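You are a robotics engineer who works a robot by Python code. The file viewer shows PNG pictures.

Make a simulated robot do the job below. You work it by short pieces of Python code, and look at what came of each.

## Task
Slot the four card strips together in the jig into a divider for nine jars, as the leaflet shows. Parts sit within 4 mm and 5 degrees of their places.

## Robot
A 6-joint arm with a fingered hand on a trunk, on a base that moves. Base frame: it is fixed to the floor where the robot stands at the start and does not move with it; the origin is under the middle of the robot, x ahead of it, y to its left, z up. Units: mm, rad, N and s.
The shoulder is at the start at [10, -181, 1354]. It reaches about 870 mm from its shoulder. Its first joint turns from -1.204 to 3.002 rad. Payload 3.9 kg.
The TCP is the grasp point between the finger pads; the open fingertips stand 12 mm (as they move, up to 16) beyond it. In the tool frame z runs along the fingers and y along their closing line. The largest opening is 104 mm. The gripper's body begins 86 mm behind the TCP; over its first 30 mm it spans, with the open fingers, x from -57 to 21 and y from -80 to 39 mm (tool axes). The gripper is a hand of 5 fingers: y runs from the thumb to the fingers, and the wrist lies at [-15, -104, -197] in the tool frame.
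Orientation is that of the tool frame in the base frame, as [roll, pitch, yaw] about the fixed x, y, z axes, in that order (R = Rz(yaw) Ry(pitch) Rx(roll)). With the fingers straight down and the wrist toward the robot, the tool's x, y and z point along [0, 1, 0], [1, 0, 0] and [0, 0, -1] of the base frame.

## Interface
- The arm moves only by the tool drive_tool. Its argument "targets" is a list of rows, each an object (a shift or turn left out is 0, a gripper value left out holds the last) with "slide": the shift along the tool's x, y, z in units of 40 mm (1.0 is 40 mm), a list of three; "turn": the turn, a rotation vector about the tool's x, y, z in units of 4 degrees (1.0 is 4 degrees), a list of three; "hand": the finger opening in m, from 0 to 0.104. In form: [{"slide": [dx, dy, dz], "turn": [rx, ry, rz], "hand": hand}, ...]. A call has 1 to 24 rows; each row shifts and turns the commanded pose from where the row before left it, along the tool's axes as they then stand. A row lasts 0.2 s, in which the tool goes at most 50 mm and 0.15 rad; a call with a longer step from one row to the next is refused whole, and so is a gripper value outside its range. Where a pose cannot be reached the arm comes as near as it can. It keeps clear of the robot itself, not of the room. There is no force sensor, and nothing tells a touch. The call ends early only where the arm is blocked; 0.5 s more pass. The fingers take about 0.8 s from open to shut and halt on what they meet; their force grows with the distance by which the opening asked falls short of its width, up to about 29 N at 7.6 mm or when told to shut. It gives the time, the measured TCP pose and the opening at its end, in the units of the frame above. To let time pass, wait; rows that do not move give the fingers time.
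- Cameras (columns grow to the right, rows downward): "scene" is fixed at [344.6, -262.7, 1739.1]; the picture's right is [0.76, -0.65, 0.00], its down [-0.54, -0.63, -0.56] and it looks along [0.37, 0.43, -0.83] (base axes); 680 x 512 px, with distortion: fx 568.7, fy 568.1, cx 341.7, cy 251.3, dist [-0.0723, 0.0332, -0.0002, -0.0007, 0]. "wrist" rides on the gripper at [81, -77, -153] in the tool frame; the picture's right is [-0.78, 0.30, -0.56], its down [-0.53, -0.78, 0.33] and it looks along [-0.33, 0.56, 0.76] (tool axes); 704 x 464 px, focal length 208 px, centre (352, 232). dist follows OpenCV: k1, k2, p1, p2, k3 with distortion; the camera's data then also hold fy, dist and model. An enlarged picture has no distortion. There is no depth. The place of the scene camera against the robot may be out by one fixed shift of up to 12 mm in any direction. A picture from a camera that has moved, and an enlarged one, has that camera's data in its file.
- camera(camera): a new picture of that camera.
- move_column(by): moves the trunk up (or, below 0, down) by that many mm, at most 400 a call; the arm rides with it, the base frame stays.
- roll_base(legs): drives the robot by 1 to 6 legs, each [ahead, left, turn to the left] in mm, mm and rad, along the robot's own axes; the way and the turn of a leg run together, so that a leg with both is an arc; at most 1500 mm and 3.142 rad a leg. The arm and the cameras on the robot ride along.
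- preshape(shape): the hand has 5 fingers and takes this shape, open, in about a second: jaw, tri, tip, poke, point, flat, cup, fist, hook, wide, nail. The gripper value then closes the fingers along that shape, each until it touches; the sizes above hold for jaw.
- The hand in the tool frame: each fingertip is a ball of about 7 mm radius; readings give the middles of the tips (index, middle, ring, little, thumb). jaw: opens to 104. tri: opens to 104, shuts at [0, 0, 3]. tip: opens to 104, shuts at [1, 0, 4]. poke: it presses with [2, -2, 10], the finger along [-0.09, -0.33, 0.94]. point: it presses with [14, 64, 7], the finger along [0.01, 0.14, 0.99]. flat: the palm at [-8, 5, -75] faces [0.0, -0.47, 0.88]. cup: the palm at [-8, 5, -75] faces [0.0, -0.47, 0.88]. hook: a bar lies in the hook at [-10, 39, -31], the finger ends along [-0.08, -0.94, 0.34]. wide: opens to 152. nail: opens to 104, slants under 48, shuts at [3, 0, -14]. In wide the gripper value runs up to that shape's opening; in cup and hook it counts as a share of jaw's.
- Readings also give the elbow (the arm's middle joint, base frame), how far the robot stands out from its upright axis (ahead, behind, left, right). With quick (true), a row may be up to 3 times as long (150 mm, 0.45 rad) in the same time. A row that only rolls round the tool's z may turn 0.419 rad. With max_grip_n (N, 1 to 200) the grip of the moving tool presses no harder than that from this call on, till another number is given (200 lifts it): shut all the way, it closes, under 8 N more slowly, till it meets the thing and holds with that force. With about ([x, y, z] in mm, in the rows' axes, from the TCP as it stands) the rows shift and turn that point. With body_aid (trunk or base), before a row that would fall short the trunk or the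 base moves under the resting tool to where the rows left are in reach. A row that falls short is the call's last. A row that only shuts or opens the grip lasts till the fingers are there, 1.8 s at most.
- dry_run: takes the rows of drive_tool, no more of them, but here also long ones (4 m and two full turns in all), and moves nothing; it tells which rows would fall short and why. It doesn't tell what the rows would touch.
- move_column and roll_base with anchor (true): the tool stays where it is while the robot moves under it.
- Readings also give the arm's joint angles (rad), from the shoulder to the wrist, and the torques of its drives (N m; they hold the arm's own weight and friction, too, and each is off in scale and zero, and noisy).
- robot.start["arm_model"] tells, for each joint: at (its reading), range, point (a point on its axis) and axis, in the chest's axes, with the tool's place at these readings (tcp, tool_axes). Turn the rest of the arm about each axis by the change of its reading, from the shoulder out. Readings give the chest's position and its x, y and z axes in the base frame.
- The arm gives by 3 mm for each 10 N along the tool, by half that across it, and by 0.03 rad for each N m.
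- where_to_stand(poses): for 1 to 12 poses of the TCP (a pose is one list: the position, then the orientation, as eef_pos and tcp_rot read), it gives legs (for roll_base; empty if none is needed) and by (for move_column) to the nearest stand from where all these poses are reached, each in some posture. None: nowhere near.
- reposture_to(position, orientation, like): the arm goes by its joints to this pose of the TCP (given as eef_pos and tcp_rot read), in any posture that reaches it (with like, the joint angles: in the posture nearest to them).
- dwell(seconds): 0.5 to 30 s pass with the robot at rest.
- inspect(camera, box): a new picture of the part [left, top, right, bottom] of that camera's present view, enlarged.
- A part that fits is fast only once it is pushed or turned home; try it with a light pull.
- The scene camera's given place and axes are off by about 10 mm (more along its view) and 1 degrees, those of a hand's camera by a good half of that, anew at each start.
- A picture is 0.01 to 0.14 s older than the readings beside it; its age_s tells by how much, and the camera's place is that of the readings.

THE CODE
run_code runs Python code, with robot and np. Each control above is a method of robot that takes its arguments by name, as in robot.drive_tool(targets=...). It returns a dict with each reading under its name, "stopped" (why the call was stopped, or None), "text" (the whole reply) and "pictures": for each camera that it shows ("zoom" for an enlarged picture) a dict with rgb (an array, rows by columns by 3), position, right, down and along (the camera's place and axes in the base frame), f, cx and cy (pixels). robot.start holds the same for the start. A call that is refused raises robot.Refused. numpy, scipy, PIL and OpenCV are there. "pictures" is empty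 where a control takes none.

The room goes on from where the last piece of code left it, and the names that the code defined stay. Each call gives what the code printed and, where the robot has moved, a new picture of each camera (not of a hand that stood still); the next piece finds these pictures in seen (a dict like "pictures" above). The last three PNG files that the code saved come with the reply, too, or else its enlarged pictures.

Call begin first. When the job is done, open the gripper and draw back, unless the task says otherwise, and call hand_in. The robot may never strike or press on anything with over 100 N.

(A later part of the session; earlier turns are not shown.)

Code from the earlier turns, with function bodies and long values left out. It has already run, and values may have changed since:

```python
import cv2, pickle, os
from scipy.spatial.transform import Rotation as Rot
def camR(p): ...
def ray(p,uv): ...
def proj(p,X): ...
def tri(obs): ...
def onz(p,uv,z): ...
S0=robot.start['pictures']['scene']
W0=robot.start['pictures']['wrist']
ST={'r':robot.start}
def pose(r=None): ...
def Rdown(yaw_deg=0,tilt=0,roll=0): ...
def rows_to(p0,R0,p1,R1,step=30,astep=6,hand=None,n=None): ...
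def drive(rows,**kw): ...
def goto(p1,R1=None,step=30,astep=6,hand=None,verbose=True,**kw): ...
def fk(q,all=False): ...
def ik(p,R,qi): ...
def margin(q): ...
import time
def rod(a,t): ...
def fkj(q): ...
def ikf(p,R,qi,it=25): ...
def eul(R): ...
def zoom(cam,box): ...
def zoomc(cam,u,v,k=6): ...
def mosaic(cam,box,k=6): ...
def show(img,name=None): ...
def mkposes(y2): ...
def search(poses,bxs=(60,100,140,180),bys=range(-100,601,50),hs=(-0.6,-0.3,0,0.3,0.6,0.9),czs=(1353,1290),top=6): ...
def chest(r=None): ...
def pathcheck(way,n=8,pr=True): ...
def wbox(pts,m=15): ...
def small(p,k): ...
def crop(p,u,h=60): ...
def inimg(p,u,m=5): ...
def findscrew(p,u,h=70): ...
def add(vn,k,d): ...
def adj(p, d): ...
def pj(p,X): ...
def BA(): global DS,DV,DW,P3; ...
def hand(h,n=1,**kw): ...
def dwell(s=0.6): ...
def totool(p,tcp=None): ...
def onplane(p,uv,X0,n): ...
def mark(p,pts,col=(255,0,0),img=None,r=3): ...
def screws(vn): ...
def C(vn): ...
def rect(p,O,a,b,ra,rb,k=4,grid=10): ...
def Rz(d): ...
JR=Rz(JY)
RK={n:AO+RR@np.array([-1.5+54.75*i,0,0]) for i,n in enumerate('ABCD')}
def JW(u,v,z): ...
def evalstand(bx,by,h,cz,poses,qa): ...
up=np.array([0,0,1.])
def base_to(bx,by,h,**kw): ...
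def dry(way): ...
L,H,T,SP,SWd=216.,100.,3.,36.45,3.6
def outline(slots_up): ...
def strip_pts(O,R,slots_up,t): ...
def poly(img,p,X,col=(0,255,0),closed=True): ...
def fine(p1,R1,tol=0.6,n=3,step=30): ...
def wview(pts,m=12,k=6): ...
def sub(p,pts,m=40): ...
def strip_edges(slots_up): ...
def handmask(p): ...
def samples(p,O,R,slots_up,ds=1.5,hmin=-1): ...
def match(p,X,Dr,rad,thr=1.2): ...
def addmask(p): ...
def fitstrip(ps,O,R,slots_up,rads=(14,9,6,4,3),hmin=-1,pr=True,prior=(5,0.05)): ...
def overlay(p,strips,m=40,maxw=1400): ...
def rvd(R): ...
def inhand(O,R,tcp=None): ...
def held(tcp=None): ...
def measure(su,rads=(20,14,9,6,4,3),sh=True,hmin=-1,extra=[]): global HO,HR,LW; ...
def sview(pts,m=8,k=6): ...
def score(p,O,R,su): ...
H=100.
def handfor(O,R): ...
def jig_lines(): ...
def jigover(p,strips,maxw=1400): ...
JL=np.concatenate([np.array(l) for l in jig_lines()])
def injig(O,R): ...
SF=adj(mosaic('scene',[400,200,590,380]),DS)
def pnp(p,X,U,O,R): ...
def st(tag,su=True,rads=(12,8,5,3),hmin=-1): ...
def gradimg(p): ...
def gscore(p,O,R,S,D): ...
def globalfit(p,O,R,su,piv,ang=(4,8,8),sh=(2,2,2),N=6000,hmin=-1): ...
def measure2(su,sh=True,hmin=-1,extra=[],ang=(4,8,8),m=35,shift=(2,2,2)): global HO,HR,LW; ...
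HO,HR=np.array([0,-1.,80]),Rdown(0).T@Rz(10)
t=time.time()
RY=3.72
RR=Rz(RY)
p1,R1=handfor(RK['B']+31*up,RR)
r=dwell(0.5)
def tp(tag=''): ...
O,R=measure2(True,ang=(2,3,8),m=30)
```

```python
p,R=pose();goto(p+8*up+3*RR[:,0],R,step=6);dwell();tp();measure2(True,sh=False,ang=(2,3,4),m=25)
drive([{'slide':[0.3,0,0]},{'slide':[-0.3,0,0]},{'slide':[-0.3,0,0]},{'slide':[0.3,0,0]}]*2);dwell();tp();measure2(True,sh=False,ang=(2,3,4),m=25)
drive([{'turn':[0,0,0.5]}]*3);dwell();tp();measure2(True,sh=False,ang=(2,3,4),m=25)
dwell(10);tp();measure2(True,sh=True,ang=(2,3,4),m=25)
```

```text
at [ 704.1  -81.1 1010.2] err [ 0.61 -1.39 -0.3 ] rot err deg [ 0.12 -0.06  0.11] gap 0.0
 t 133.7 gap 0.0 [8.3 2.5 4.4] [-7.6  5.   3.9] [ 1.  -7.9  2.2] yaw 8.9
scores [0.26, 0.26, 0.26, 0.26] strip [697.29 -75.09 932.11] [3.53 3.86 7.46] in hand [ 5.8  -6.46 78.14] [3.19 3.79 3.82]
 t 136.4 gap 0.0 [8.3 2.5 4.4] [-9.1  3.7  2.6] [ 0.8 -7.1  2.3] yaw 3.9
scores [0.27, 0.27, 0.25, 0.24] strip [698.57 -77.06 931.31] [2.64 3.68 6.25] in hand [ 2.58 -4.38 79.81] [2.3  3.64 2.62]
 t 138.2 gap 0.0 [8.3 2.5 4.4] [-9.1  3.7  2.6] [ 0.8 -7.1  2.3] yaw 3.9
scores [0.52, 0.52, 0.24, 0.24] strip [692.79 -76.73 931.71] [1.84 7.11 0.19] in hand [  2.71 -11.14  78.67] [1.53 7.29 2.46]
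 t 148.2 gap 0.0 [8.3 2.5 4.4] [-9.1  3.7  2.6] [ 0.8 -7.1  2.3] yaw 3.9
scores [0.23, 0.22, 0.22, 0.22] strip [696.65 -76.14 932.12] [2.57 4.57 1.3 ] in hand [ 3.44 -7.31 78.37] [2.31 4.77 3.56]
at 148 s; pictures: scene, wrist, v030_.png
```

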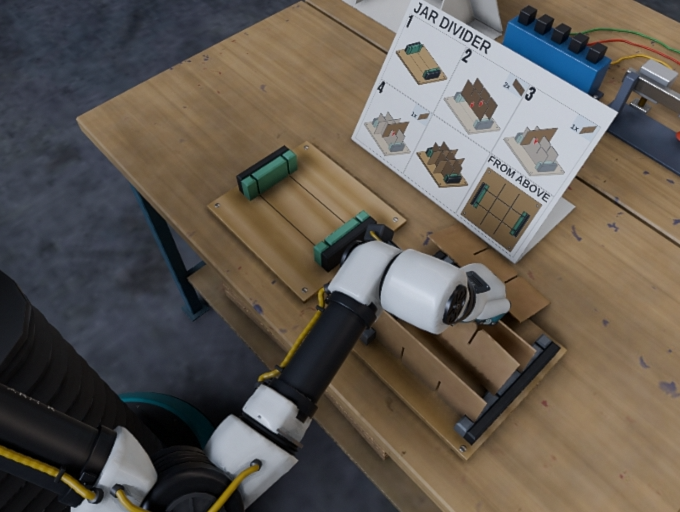

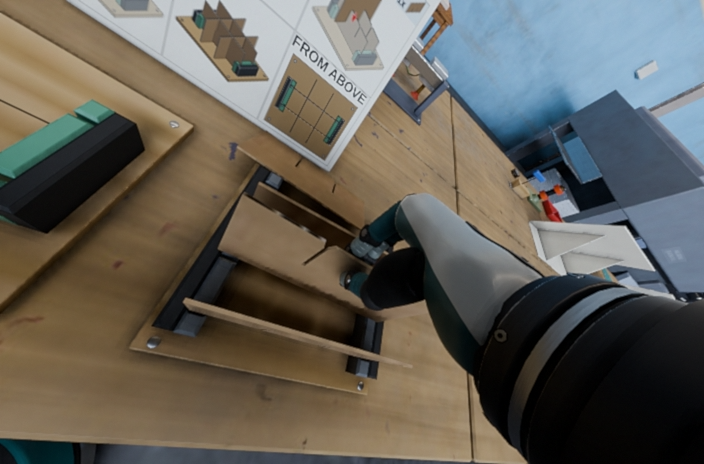

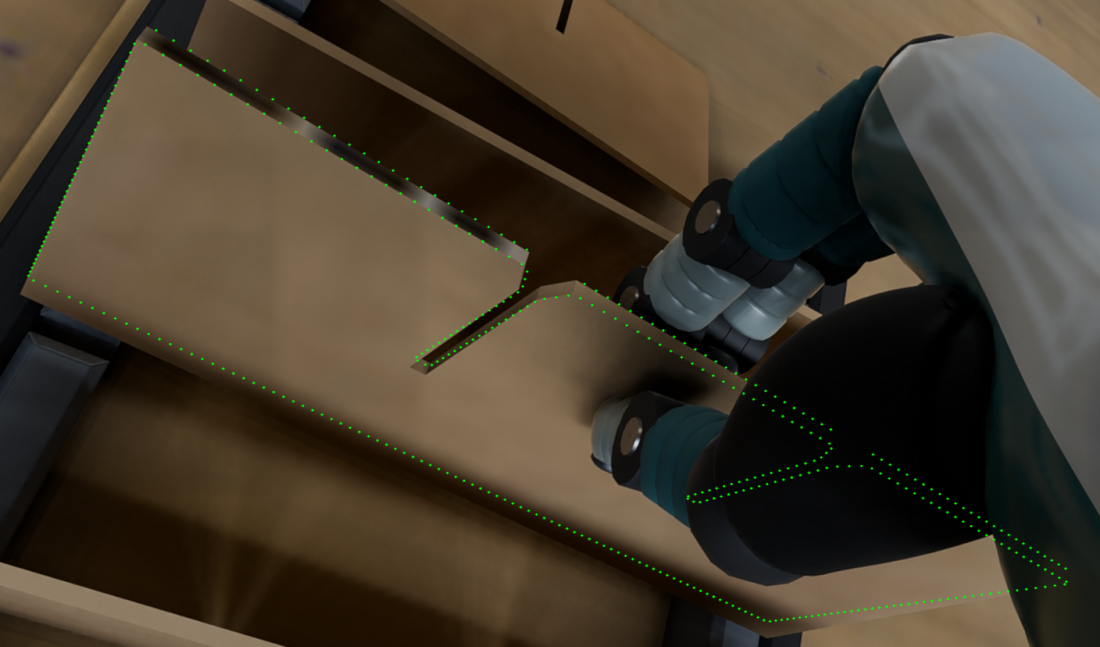

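```python
def fitq(p,O,R,su,rads,hmin=-1,ds=3):
    # fast Gauss-Newton edge fit
    cen=np.array([0,0,70.]);CR=camR(p)
    for rad in rads:
        S,D=samples(p,O,R,su,ds=ds,hmin=hmin);t,n,ok=match(p,O+S@R.T,D@R.T,rad);S,t,n=S[ok],t[ok],n[ok]
        if len(S)<20:break
        for it in range(5):
            X=O+S@R.T;c=(X-p['position'])@CR;u=c[:,:2]/c[:,2:]*p['f']+[p['cx'],p['cy']];e=((u-t)*n).sum(1)
            g=np.c_[n,-(n*c[:,:2]).sum(1)/c[:,2]]*(p['f']/c[:,2:])@CR.T;cw=O+R@cen
            J=np.c_[g,np.cross(X-cw,g)];w=1/(1+(e/max(0.7,rad/4))**2)
            d=-np.linalg.solve(J.T@(J*w[:,None])+np.diag([.3]*3+[1500]*3),J.T@(w*e))
            Q=Rot.from_rotvec(d[3:]).as_matrix();O=cw+d[:3]+Q@(O-cw);R=Q@R
    return O,R
def score2(p,O,R,su,hmin=-1):
    S,D=samples(p,O,R,su,ds=3,hmin=hmin);X=O+S@R.T;t,n,ok=match(p,X,D@R.T,4,thr=1.5);u=pj(p,X);e=((u-t)*n).sum(1)[ok]
    return np.exp(-e**2/2.0).sum()/len(S)
def globalfit(p,O,R,su,piv,ang=(2,4,4),sh=(1.5,1.5,1.5),hmin=-1,N=60,pr=True):
    rng=np.random.default_rng(0);O,R=fitq(p,O,R,su,(12,7,4,3),hmin);best=score2(p,O,R,su,hmin)
    for i in range(N):
        k=rng.uniform(0.3,1.3);x=rng.normal(size=6)*np.r_[sh,ang]*k*(rng.random(6)<0.6)
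        Q=R@Rot.from_rotvec(np.radians(x[3:])).as_matrix()@R.T
        a,b=fitq(p,piv+R@x[:3]+Q@(O-piv),Q@R,su,(20,12,7,4,3) if i%2 else (10,6,4,3),hmin);s=score2(p,a,b,su,hmin)
        if s>best:best,O,R=s,a,b
    O,R=fitq(p,O,R,su,(3,3),hmin,ds=1.5)
    if pr:print('score %.2f'%best,end=' ')
    return O,R
t=time.time()
def m2(su=True,sh=False,**kw):
    kw.setdefault('ang',(2,3,3));kw.setdefault('m',22);kw.setdefault('shift',(1.5,1.5,1.5));return measure2(su,sh=sh,**kw)
m2();print(time.time()-t)
drive([{'slide':[0.5,0,0]},{'slide':[-0.5,0,0]},{'slide':[-0.5,0,0]},{'slide':[0.5,0,0]}]*2);dwell();tp();m2()
drive([{'turn':[0,0,-0.75]}]*2);dwell();tp();m2()
drive([{'turn':[0,0,0.75]}]*2);dwell();tp();m2(sh=True)
```

```text
score 0.48 strip [692.66 -76.79 931.77] [2.09 7.06 1.04] in hand [  2.63 -11.26  78.71] [1.78 7.25 3.3 ]
16.227649688720703
 t 150.8 gap 0.0 [8.3 2.5 4.4] [-9.1  3.7  2.6] [ 0.8 -7.1  2.3] yaw 3.9
score 0.47 strip [691.42 -79.46 932.89] [2.02 7.03 1.26] in hand [  1.19 -10.55  78.09] [1.71 7.22 3.52]
 t 152.2 gap 0.0 [8.3 2.5 4.4] [-9.1  3.7  2.6] [ 0.8 -7.1  2.3] yaw 3.9
score 0.50 strip [691.48 -78.32 930.71] [1.78 7.23 7.06] in hand [  2.55 -11.99  80.07] [1.83 7.32 3.6 ]
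 t 153.7 gap 0.0 [8.3 2.5 4.4] [-9.1  3.7  2.6] [ 0.8 -7.1  2.3] yaw 3.9
score 0.46 strip [692.45 -78.03 931.64] [1.97 6.79 1.11] in hand [  1.65 -11.78  78.9 ] [1.67 7.16 3.55]
at 154 s; pictures: scene, wrist, v031_.png
```

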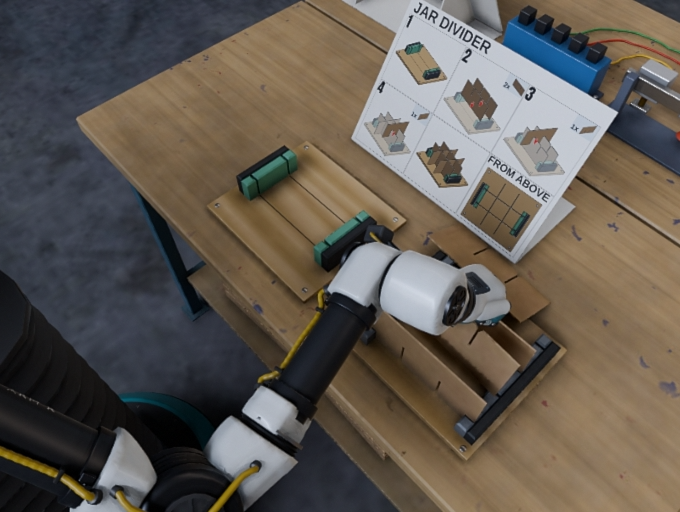

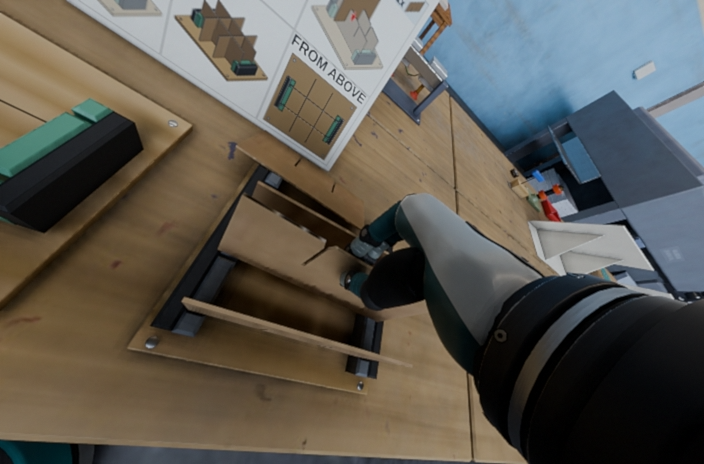

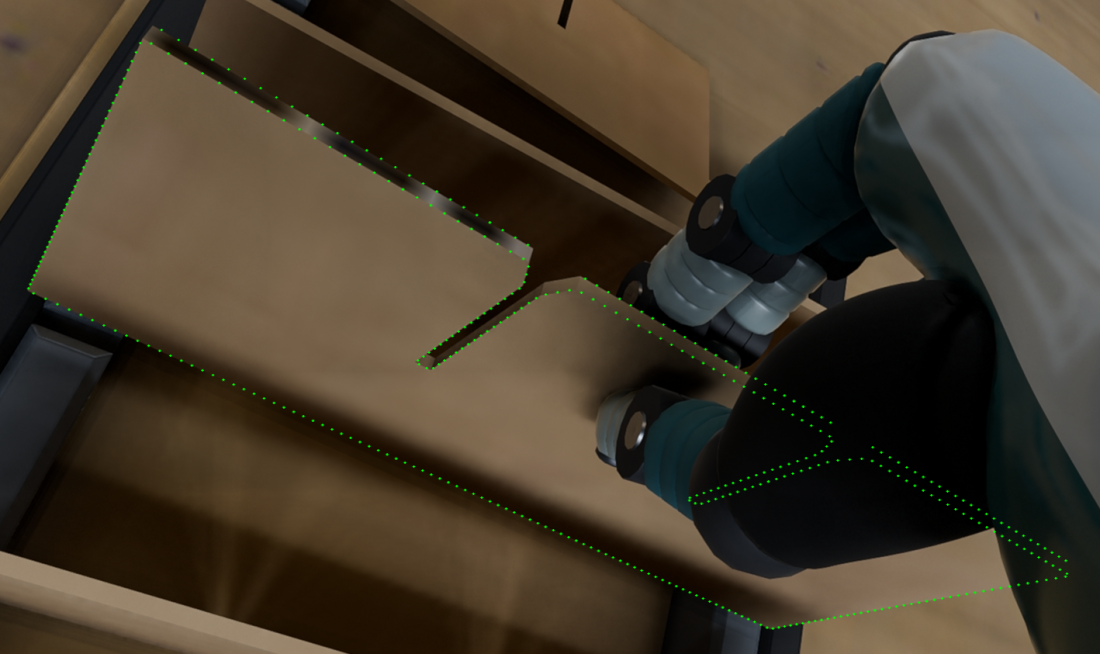

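```python
def smooth(p1,R1,step=15,astep=3,verbose=True,nmin=2,**kw):
    p0,R0=pose();p1=np.array(p1,float);rv=Rot.from_matrix(R0.T@R1).as_rotvec()
    n=max(nmin,int(np.ceil(np.linalg.norm(p1-p0)/step)),int(np.ceil(np.degrees(np.linalg.norm(rv))/astep)))
    sizes=[min(24,n-i) for i in range(0,n,24)] if n<=24 else [int(np.ceil(n/np.ceil(n/24)))]*int(np.ceil(n/24))
    R=R0.copy()
    for m in sizes:
        w=np.minimum(np.minimum(np.arange(1,m+1),np.arange(m,0,-1)),4).astype(float);w/=w.sum()*len(sizes);rows=[]
        for a in w:
            rows.append({'slide':list(R.T@(p1-p0)*a/40),'turn':list(np.degrees(rv)*a/4)});R=R@Rot.from_rotvec(rv*a).as_matrix()
        r=drive(rows,**kw)
        if r['stopped'] or 'out of reach' in r['text']:print(r['text']);break
    p,R=pose()
    if verbose: print('at',p,'err',p-p1,'rot err',rvd(R@R1.T))
    return r
p1,R1=handfor(RK['B']+118*up,RR);p2,R2=handfor(JW(SP,0,118),JR);p3,R3=handfor(JW(SP,0,55),JR)
if pathcheck([(p1,R1),(p2,R2),(p3,R3)])>0.1:
    smooth(p1,R1,step=8);dwell();tp();m2()
    smooth(p2,R2,step=12);dwell();tp();O,R=m2(sh=True);print(injig(O,R))
```

```text
[ 699.89  -80.89 1089.28] margin 0.74 [-0.04  1.25  0.    1.78  0.81 -0.94  0.61]
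[ 740.45  282.94 1089.08] margin 0.24 [ 0.65 -0.16  0.    1.52 -0.38 -1.43  0.23]
[ 740.45  282.94 1026.08] margin 0.24 [ 0.56 -0.15  0.    1.45 -0.38 -1.28  0.28]
at [ 699.4  -80.1 1089.7] err [-0.49  0.79  0.42] rot err [ 0.29  0.53 -0.13]
 t 156.6 gap 0.0 [8.3 2.5 4.4] [-9.1  3.7  2.6] [-0.6 -8.   2.6] yaw 3.9
score 0.45 strip [ 699.24  -80.29 1009.63] [0.16 0.07 4.07] in hand [ 1.25 -9.67 79.17] [1.73 6.87 4.08]
at [ 739.4  282.  1089.8] err [-1.05 -0.94  0.72] rot err [0.   0.36 0.34]
 t 165.3 gap 0.0 [8.1 3.  3.9] [-9.1  3.7  2.6] [-2.2 -7.7  3.1] yaw 2.3
score 0.43 strip [ 738.86  282.6  1008.01] [ 0.19 -0.38  4.41] in hand [  2.55 -10.28  81.11] [1.85 6.41 3.89]
(array([ 36.66,   0.01, 116.71]), array([ 0.17, -0.39,  0.7 ]))
at 165 s; pictures: scene, wrist, v032_.png
```

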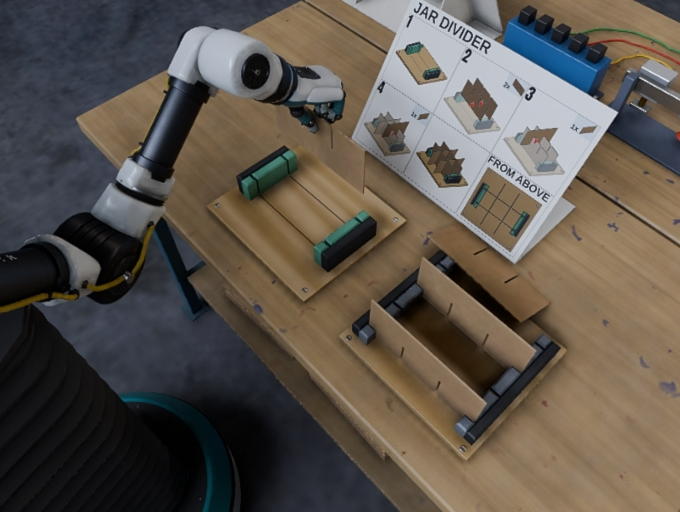

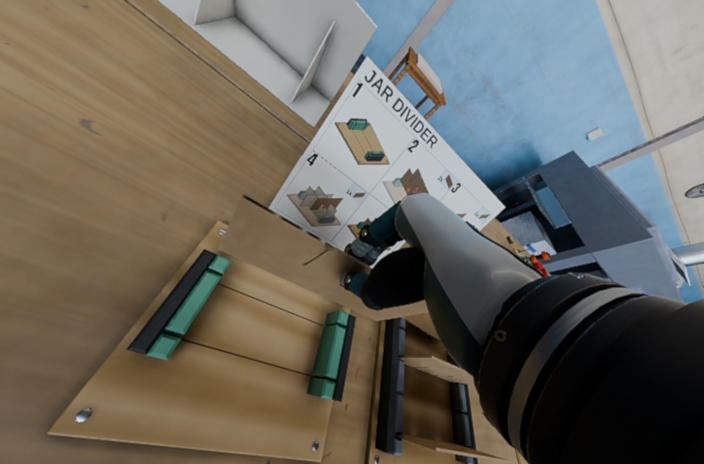

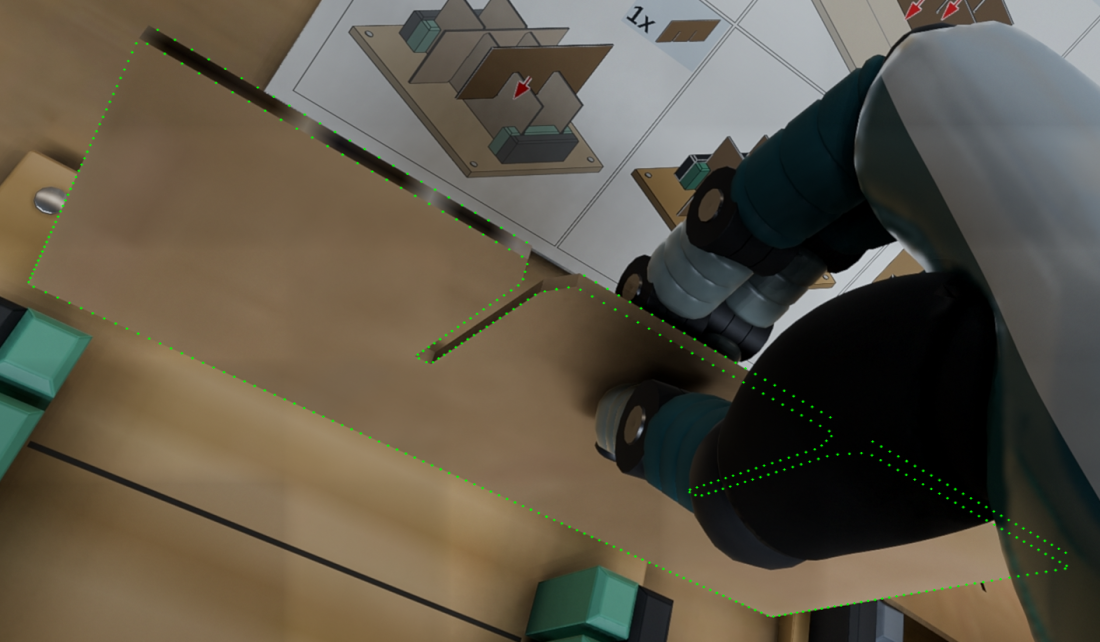

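```python
def both(su,sh=True):
    O,R=m2(su,extra=JL);a=injig(O,R);print('wrist',*a)
    s=sview(np.r_[strip_pts(O,R,su,0),JL]);Os,Rs=fitq(s,O,R,su,(7,5,3,3),ds=1.5);print('scene',*injig(Os,Rs),'score %.2f'%score2(s,Os,Rs,su))
    if sh:show(jigover(LW,[(O,R,su)],1200));show(jigover(s,[(Os,Rs,su)],1000))
    return O,R,Os,Rs
p3,R3=handfor(JW(SP,0,53),JR);smooth(p3,R3,step=10);dwell(0.5);tp();O,R,Os,Rs=both(True)
```

```text
at [ 739.6  280.8 1025.6] err [-0.13 -1.55 -0.49] rot err [ 0.2  -0.32  0.24]
 t 167.5 gap 0.0 [8.1 3.  3.8] [-9.1  3.7  2.6] [-0.5 -8.7  3.3] yaw 2.3
score 0.48 strip [739.23 281.75 945.18] [ 0.34 -1.4   2.93] in hand [  2.87 -10.02  80.15] [1.95 5.36 2.84]
wrist [36.97 -0.87 53.88] [ 0.3  -1.41 -0.78]
scene [37.22 -0.01 52.92] [ 0.52 -1.33 -0.64] score 0.69
at 168 s; pictures: scene, wrist, v033_.png, v034_.png
```

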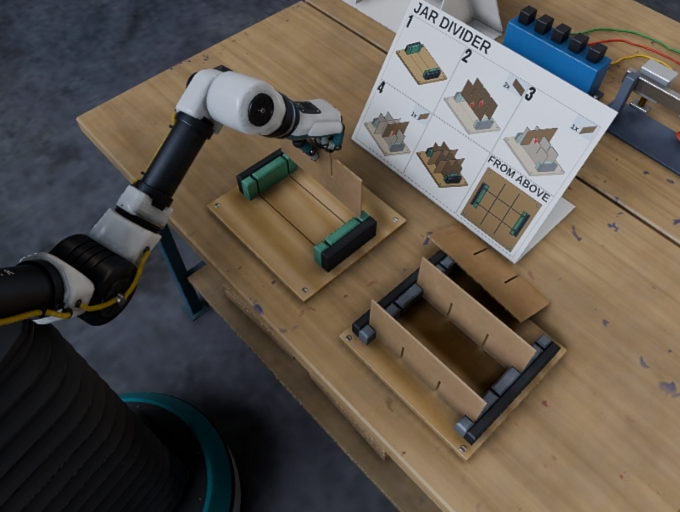

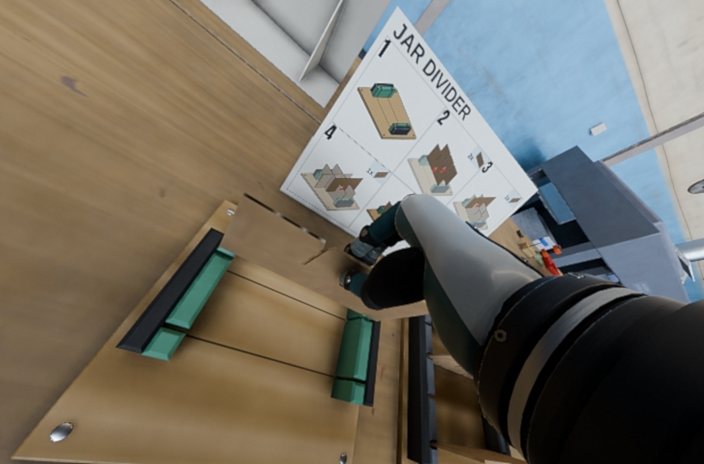

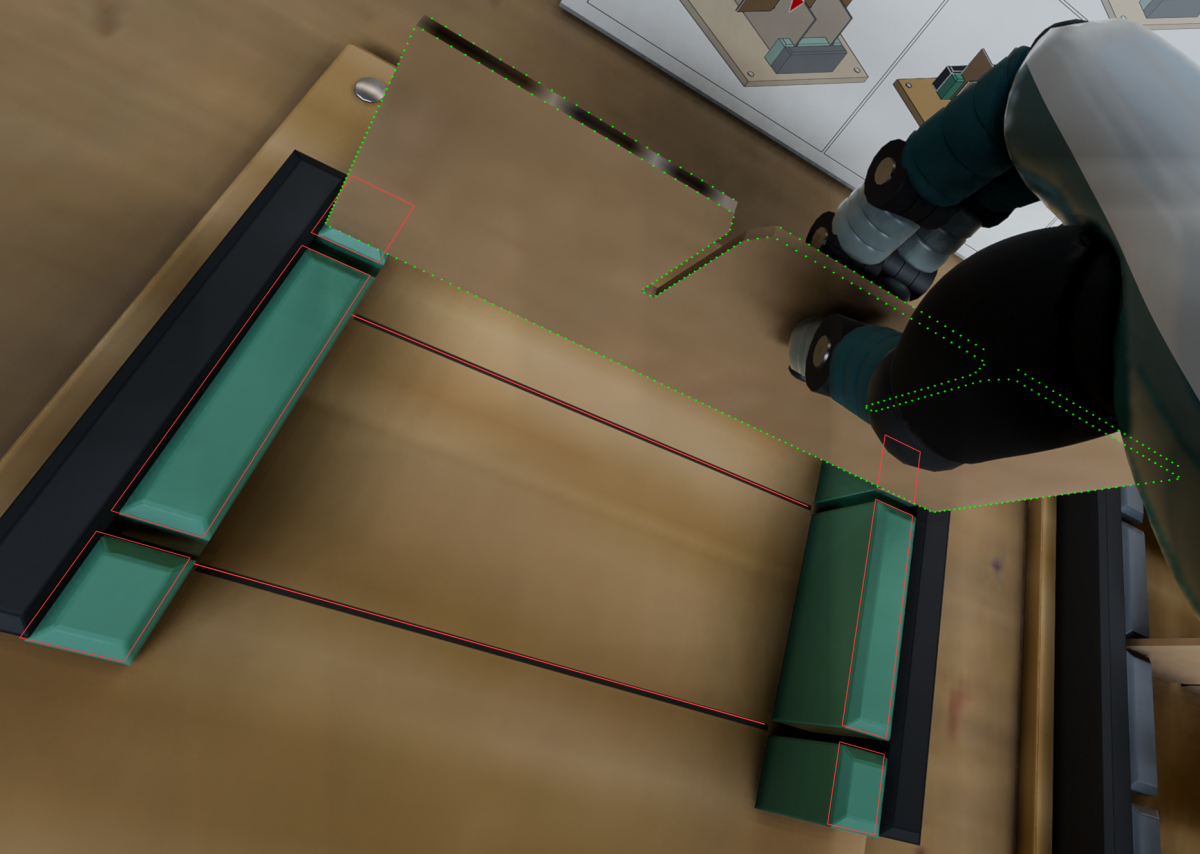

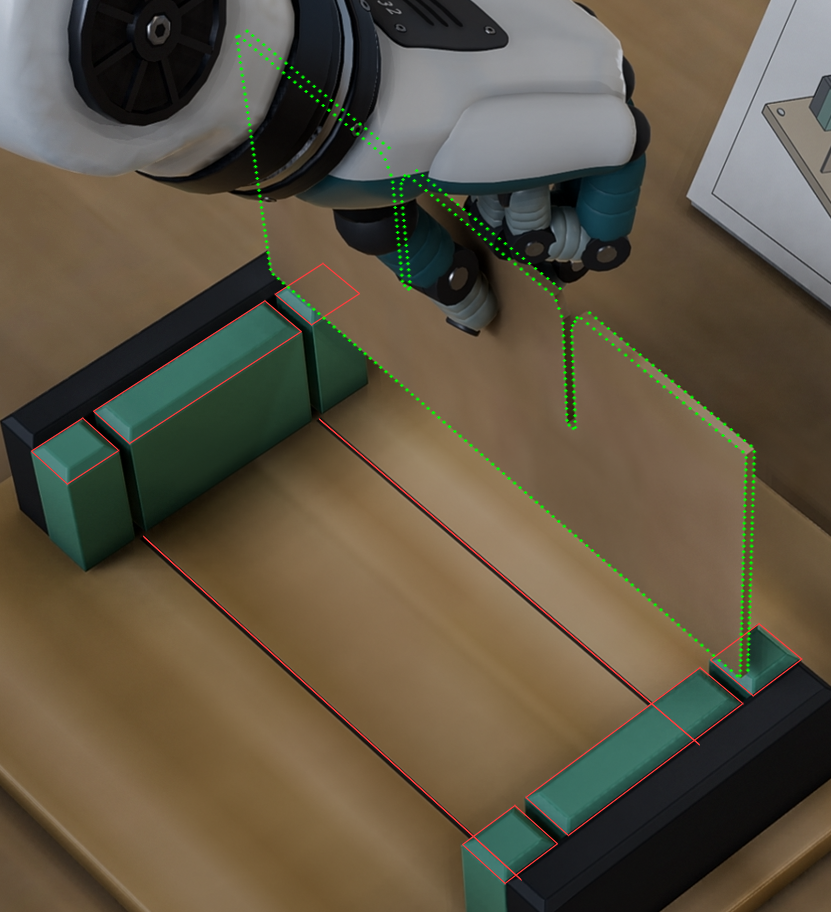

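```python
def avgpose(a,b): return (a[0]+b[0])/2,a[1]@Rot.from_rotvec(Rot.from_matrix(a[1].T@b[1]).as_rotvec()/2).as_matrix()
HO,HR=inhand(*avgpose((O,R),(Os,Rs)))
p3,R3=handfor(JW(SP,0,50),JR);goto(p3,R3,verbose=False)
smooth(p3-17*up,R3,step=3);dwell(0.5);tp();O,R,Os,Rs=both(True)
```

```text
at [ 741.2  284.2 1004.5] err [ 0.26  2.18 -1.09] rot err [ 0.03 -0.02 -0.24]
 t 170.1 gap 0.0 [8.1 3.  3.8] [-9.1  3.7  2.6] [-0.5 -8.7  3.3] yaw 2.3
score 0.44 strip [739.25 284.31 925.04] [-0.14  0.33  3.74] in hand [ 2.85 -9.53 78.96] [1.91 5.76 3.19]
wrist [37.15  1.68 33.74] [-0.13  0.34  0.03]
scene [33.29 -3.57 39.07] [-0.73  1.05 -0.32] score 0.55
at 170 s; pictures: scene, wrist, v035_.png, v036_.png
```

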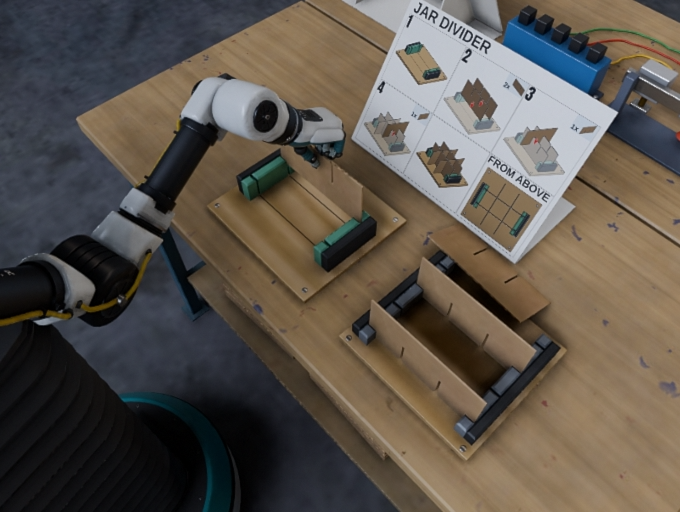

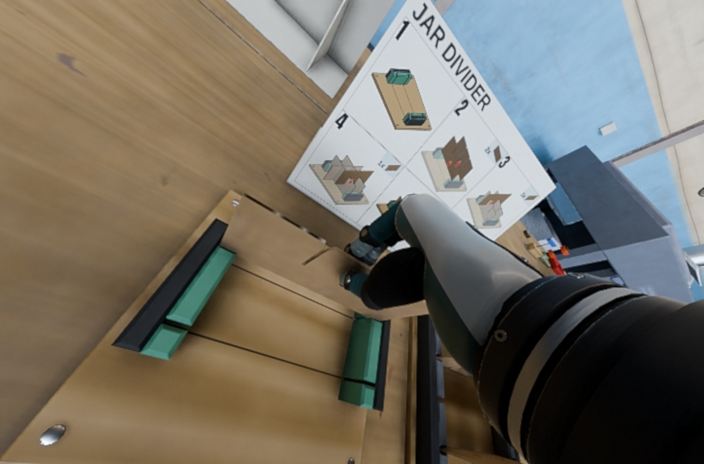

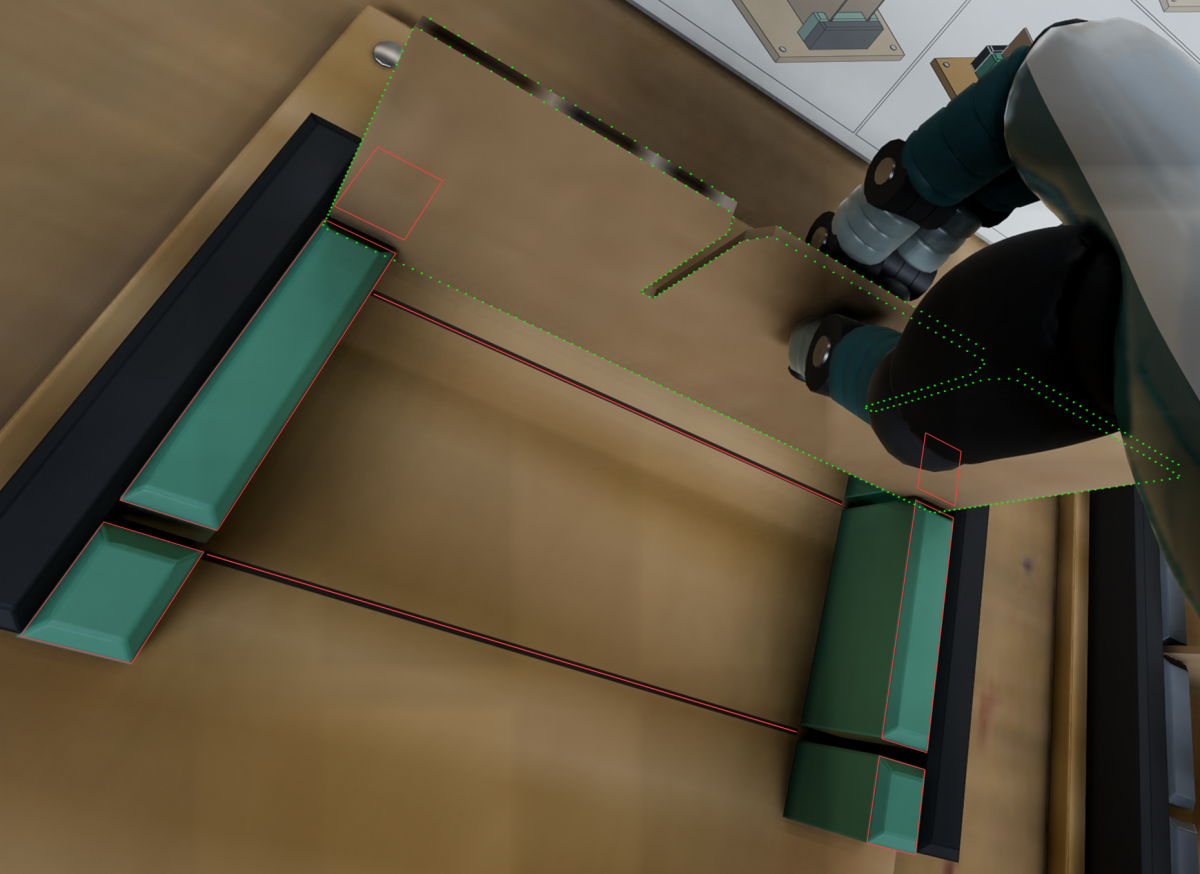

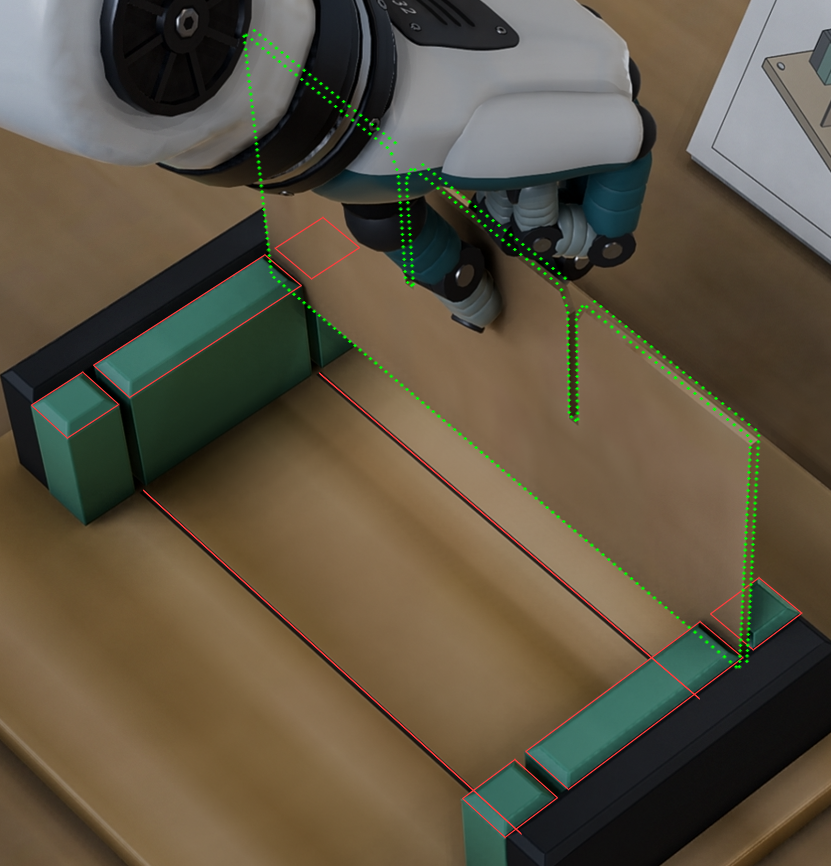

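```python
p,R=pose();smooth(p+JR@np.array([-0.6,-1.4,-33.0]),R,step=4);dwell(0.5);tp();O,R=m2(True,hmin=46);print(injig(O,R))
if abs(injig(O,R)[0][2])<4:
    hand(0.022);p,R=pose();smooth(p+60*up,R,step=10);dwell()
    w=addmask(wview(np.r_[strip_pts(JW(SP,0,0),JR,True,0),JL]));O,R=fitq(w,JW(SP,0,0),JR,True,(8,5,3,3),ds=1.5);print('placed',*injig(O,R));show(jigover(w,[(O,R,True)],1200))
```

```text
at [740.3 281.3 972. ] err [-0.39 -1.36  0.4 ] rot err [ 0.   -0.06  0.  ]
 t 172.7 gap 0.0 [9.3 2.3 4.4] [-9.1  3.7  2.6] [ 0.6 -8.5  2.6] yaw 4.4
score 0.39 strip [737.31 282.18 891.67] [-0.01  0.68  3.85] in hand [  3.75 -10.7   79.48] [2.05 6.15 3.29]
(array([35.07, -0.31,  0.37]), array([0.02, 0.68, 0.14]))
at [ 739.5  281.8 1030.1] err [-0.9  0.9 -1.6] rot err [0. 0. 0.]
placed [36.65 -0.86  0.93] [0.01 0.17 0.14]
at 177 s; pictures: scene, wrist, v037_.png
```

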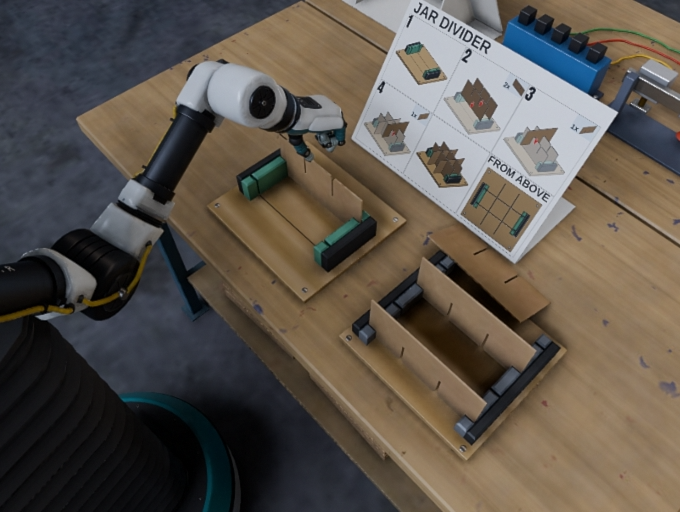

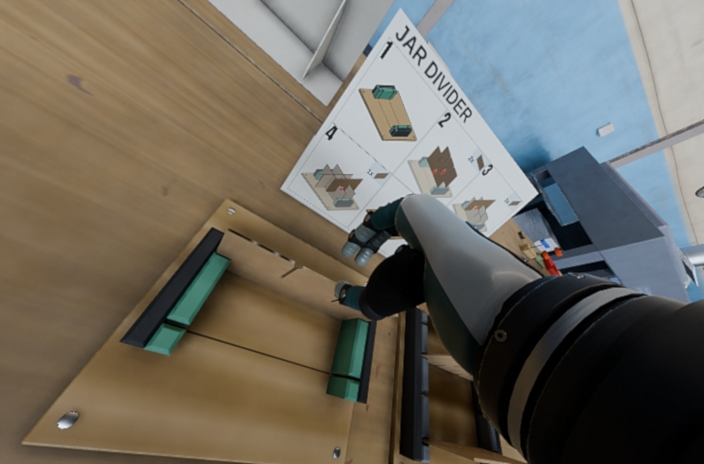

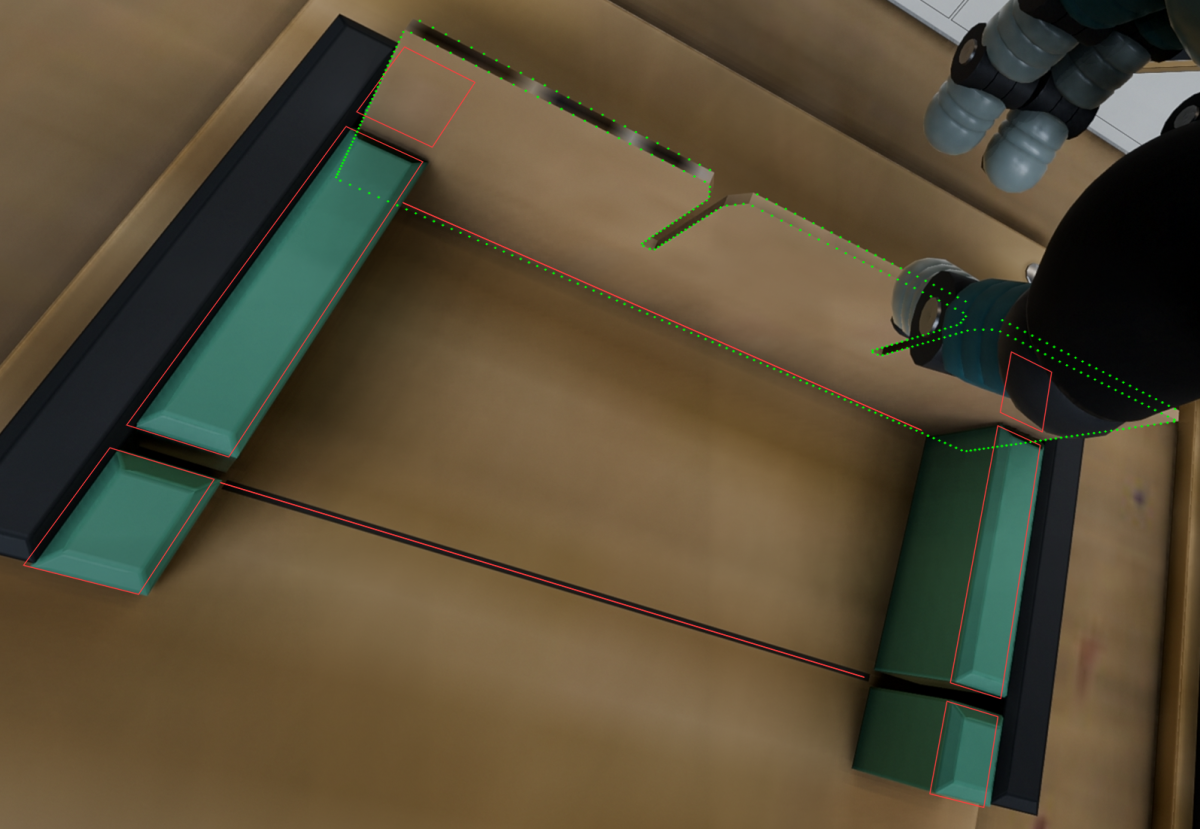

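```python
ZT_=879.5
w0=adj(W0,DW);print('seam',onz(w0,(405,230),ZT_),onz(w0,(422,95),ZT_))
s0=adj(S0,DS)
print('back seam',onz(s0,(600,195),ZT_),onz(s0,(680,240),ZT_),'corners',onz(s0,(680,511),ZT_),onz(s0,(420,511),ZT_))
print('leaflet corner',onz(SF,(691,388),ZT_),onz(SF,(190,15),ZT_),'back',onz(SF,(1060,43),ZT_))
print('rack far right corner',onz(SF,(1011,909),891.5),'block',onz(SF,(972,893),891.5+22),onz(SF,(918,852),891.5+22),onz(SF,(863,803),891.5+22),'left blk',onz(SF,(238,306),891.5+22),onz(SF,(327,380),891.5+22))
sr=C('SR');print('near corners',onz(sr,(58,672),891),onz(sr,(826,1430),891),'edge',onz(sr,(0,968),ZT_),onz(sr,(500,1490),ZT_))
smooth(JW(0,0,200),Rdown(RY),step=20,astep=5)
base_to(120,20,0.0)
```

```text
seam [ 850.66 -473.48  879.5 ] [1829.   -391.15  879.5 ]
back seam [1177.79  -39.31  879.5 ] [1206.42 -201.33  879.5 ] corners [ 792.74 -464.09  879.5 ] [ 513.38 -228.86  879.5 ]
leaflet corner [925.17 -39.48 879.5 ] [909.82 156.67 879.5 ] back [1116.34  -26.58  879.5 ]
rack far right corner [ 856.63 -205.8   891.5 ] block [ 838.78 -198.24  913.5 ] [ 837.15 -181.99  913.5 ] [ 837.12 -163.83  913.5 ] left blk [821.72  52.91 913.5 ] [823.31  18.65 913.5 ]
near corners [591.35  44.99 891.  ] [ 608.1  -221.12  891.  ] edge [530.56  -6.21 879.5 ] [ 542.16 -181.36  879.5 ]
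at [ 703.   278.8 1090.5] err [ 0.71 -1.43 -0.8 ] rot err [0.16 0.16 0.19]
base [120.0, 19.1, 0.006] [699.9, -183.0, 1091.5] None
at 181 s; pictures: scene, wrist
```

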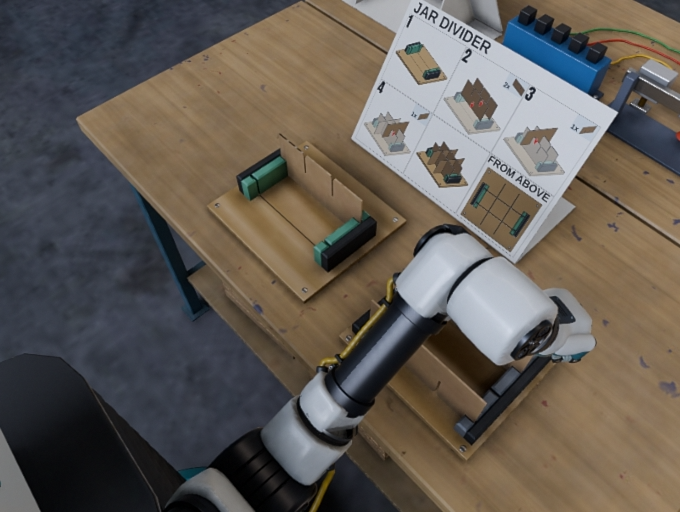

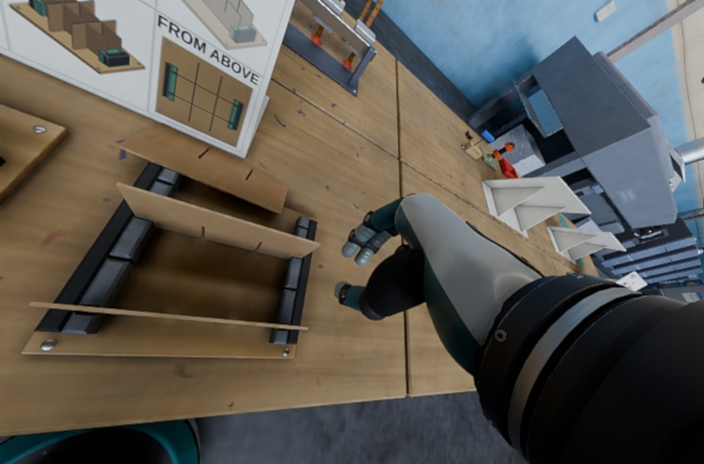

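```python
base_to(160,170,0.0)
hand(0.018,max_grip_n=200)
def pickprep(O0,R0,su,Rh,depth=20,hover=45):
    G=O0+R0@np.array([0,0,H-depth])
    if pathcheck([(G+hover*up,Rh),(G,Rh)],pr=False)<0.05: raise Exception('reach')
    smooth(G+hover*up,Rh,step=20,astep=5);dwell(0.5)
    w=addmask(wview(strip_pts(O0,R0,su,0)));O,R=fitq(w,O0,R0,su,(9,6,4,3,3),hmin=30,ds=1.5);print('seen',O,rvd(R),'score %.2f'%score2(w,O,R,su,30))
    return O,R,w
smooth([720,-60,1080],Rdown(RY),step=20,astep=5)
O0,R0_,w=pickprep(RK['C'],RR,False,Rdown(RY))
show(overlay(w,[(O0,R0_,False)],maxw=1000))
```

```text
base [157.5, 173.5, 0.004] [741.2, -26.0, 1090.7] None
at [ 719.4  -59.5 1078.9] err [-0.6  0.5 -1.1] rot err [-0.33 -0.23  0.02]
at [ 751.7  -79.3 1016. ] err [-1.04 -1.54 -0.5 ] rot err [0.14 0.45 0.13]
seen [751.64 -78.83 890.87] [-0.15  0.38  3.77] score 0.49
at 187 s; pictures: scene, wrist, v038_.png
```

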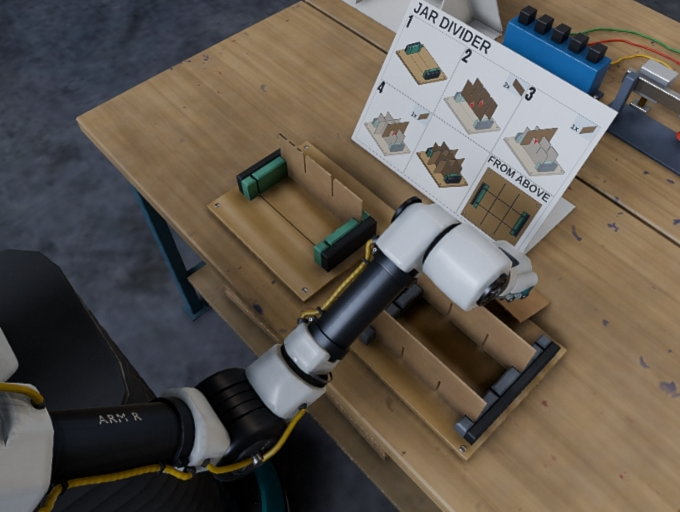

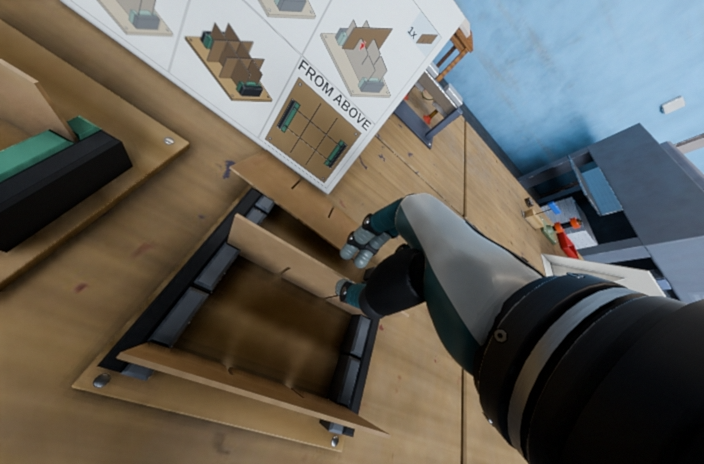

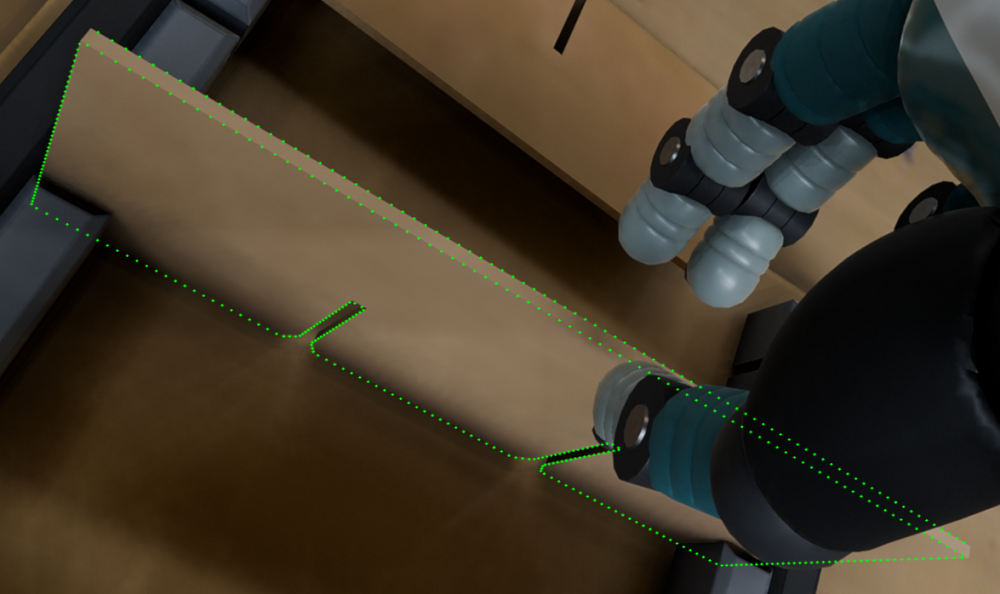

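```python
G=O0+80*up
smooth(G,Rdown(RY),step=8)
hand(0.0,max_grip_n=200);dwell(0.5);tp('closed');HO,HR=inhand(O0,R0_)
p,R=pose();smooth(p+36*up,R,step=6);dwell(0.5);tp('up');m2(False)
p1,R1=handfor(RK['B']+34*up,RR);smooth(p1,R1,step=8);dwell(0.5);tp('over');O,R=m2(False,sh=True);print(RR.T@(O-RK['B']),rvd(RR.T@R))
```

```text
at [751.2 -76.6 973.5] err [-0.44  2.23  2.63] rot err [ 0.19 -0.19  0.07]
closed t 190.6 gap 0.0 [9.6 4.7 3.4] [-8.2  4.6  2.5] [ 1.2 -7.2  2.3] yaw -0.3
at [ 752.2  -77.8 1009.4] err [ 1.  -0.7 -0.2] rot err [-0.11 -0.01  0.06]
up t 192.6 gap 0.0 [10.3  4.4  4.1] [-8.2  4.6  2.5] [-0.4 -7.2  2.4] yaw 0.6
score 0.49 strip [750.18 -78.36 927.7 ] [-0.56  2.44  5.59] in hand [-0.67 -2.34 81.49] [-0.65  2.67  1.8 ]
at [ 695.3  -81.1 1007.3] err [-1.37  0.51  0.29] rot err [-0.18  0.21  0.08]
over t 194.9 gap 0.0 [8.4 3.9 4.2] [-10.6   4.1   2.6] [-0.4 -7.2  2.4] yaw 0.6
score 0.48 strip [694.59 -82.36 924.59] [-0.04  1.14  3.87] in hand [-1.93 -4.29 82.29] [-0.61  3.47  1.81]
[-3.57 -0.88 33.09] [-0.    1.14  0.15]
at 195 s; pictures: scene, wrist, v039_.png
```

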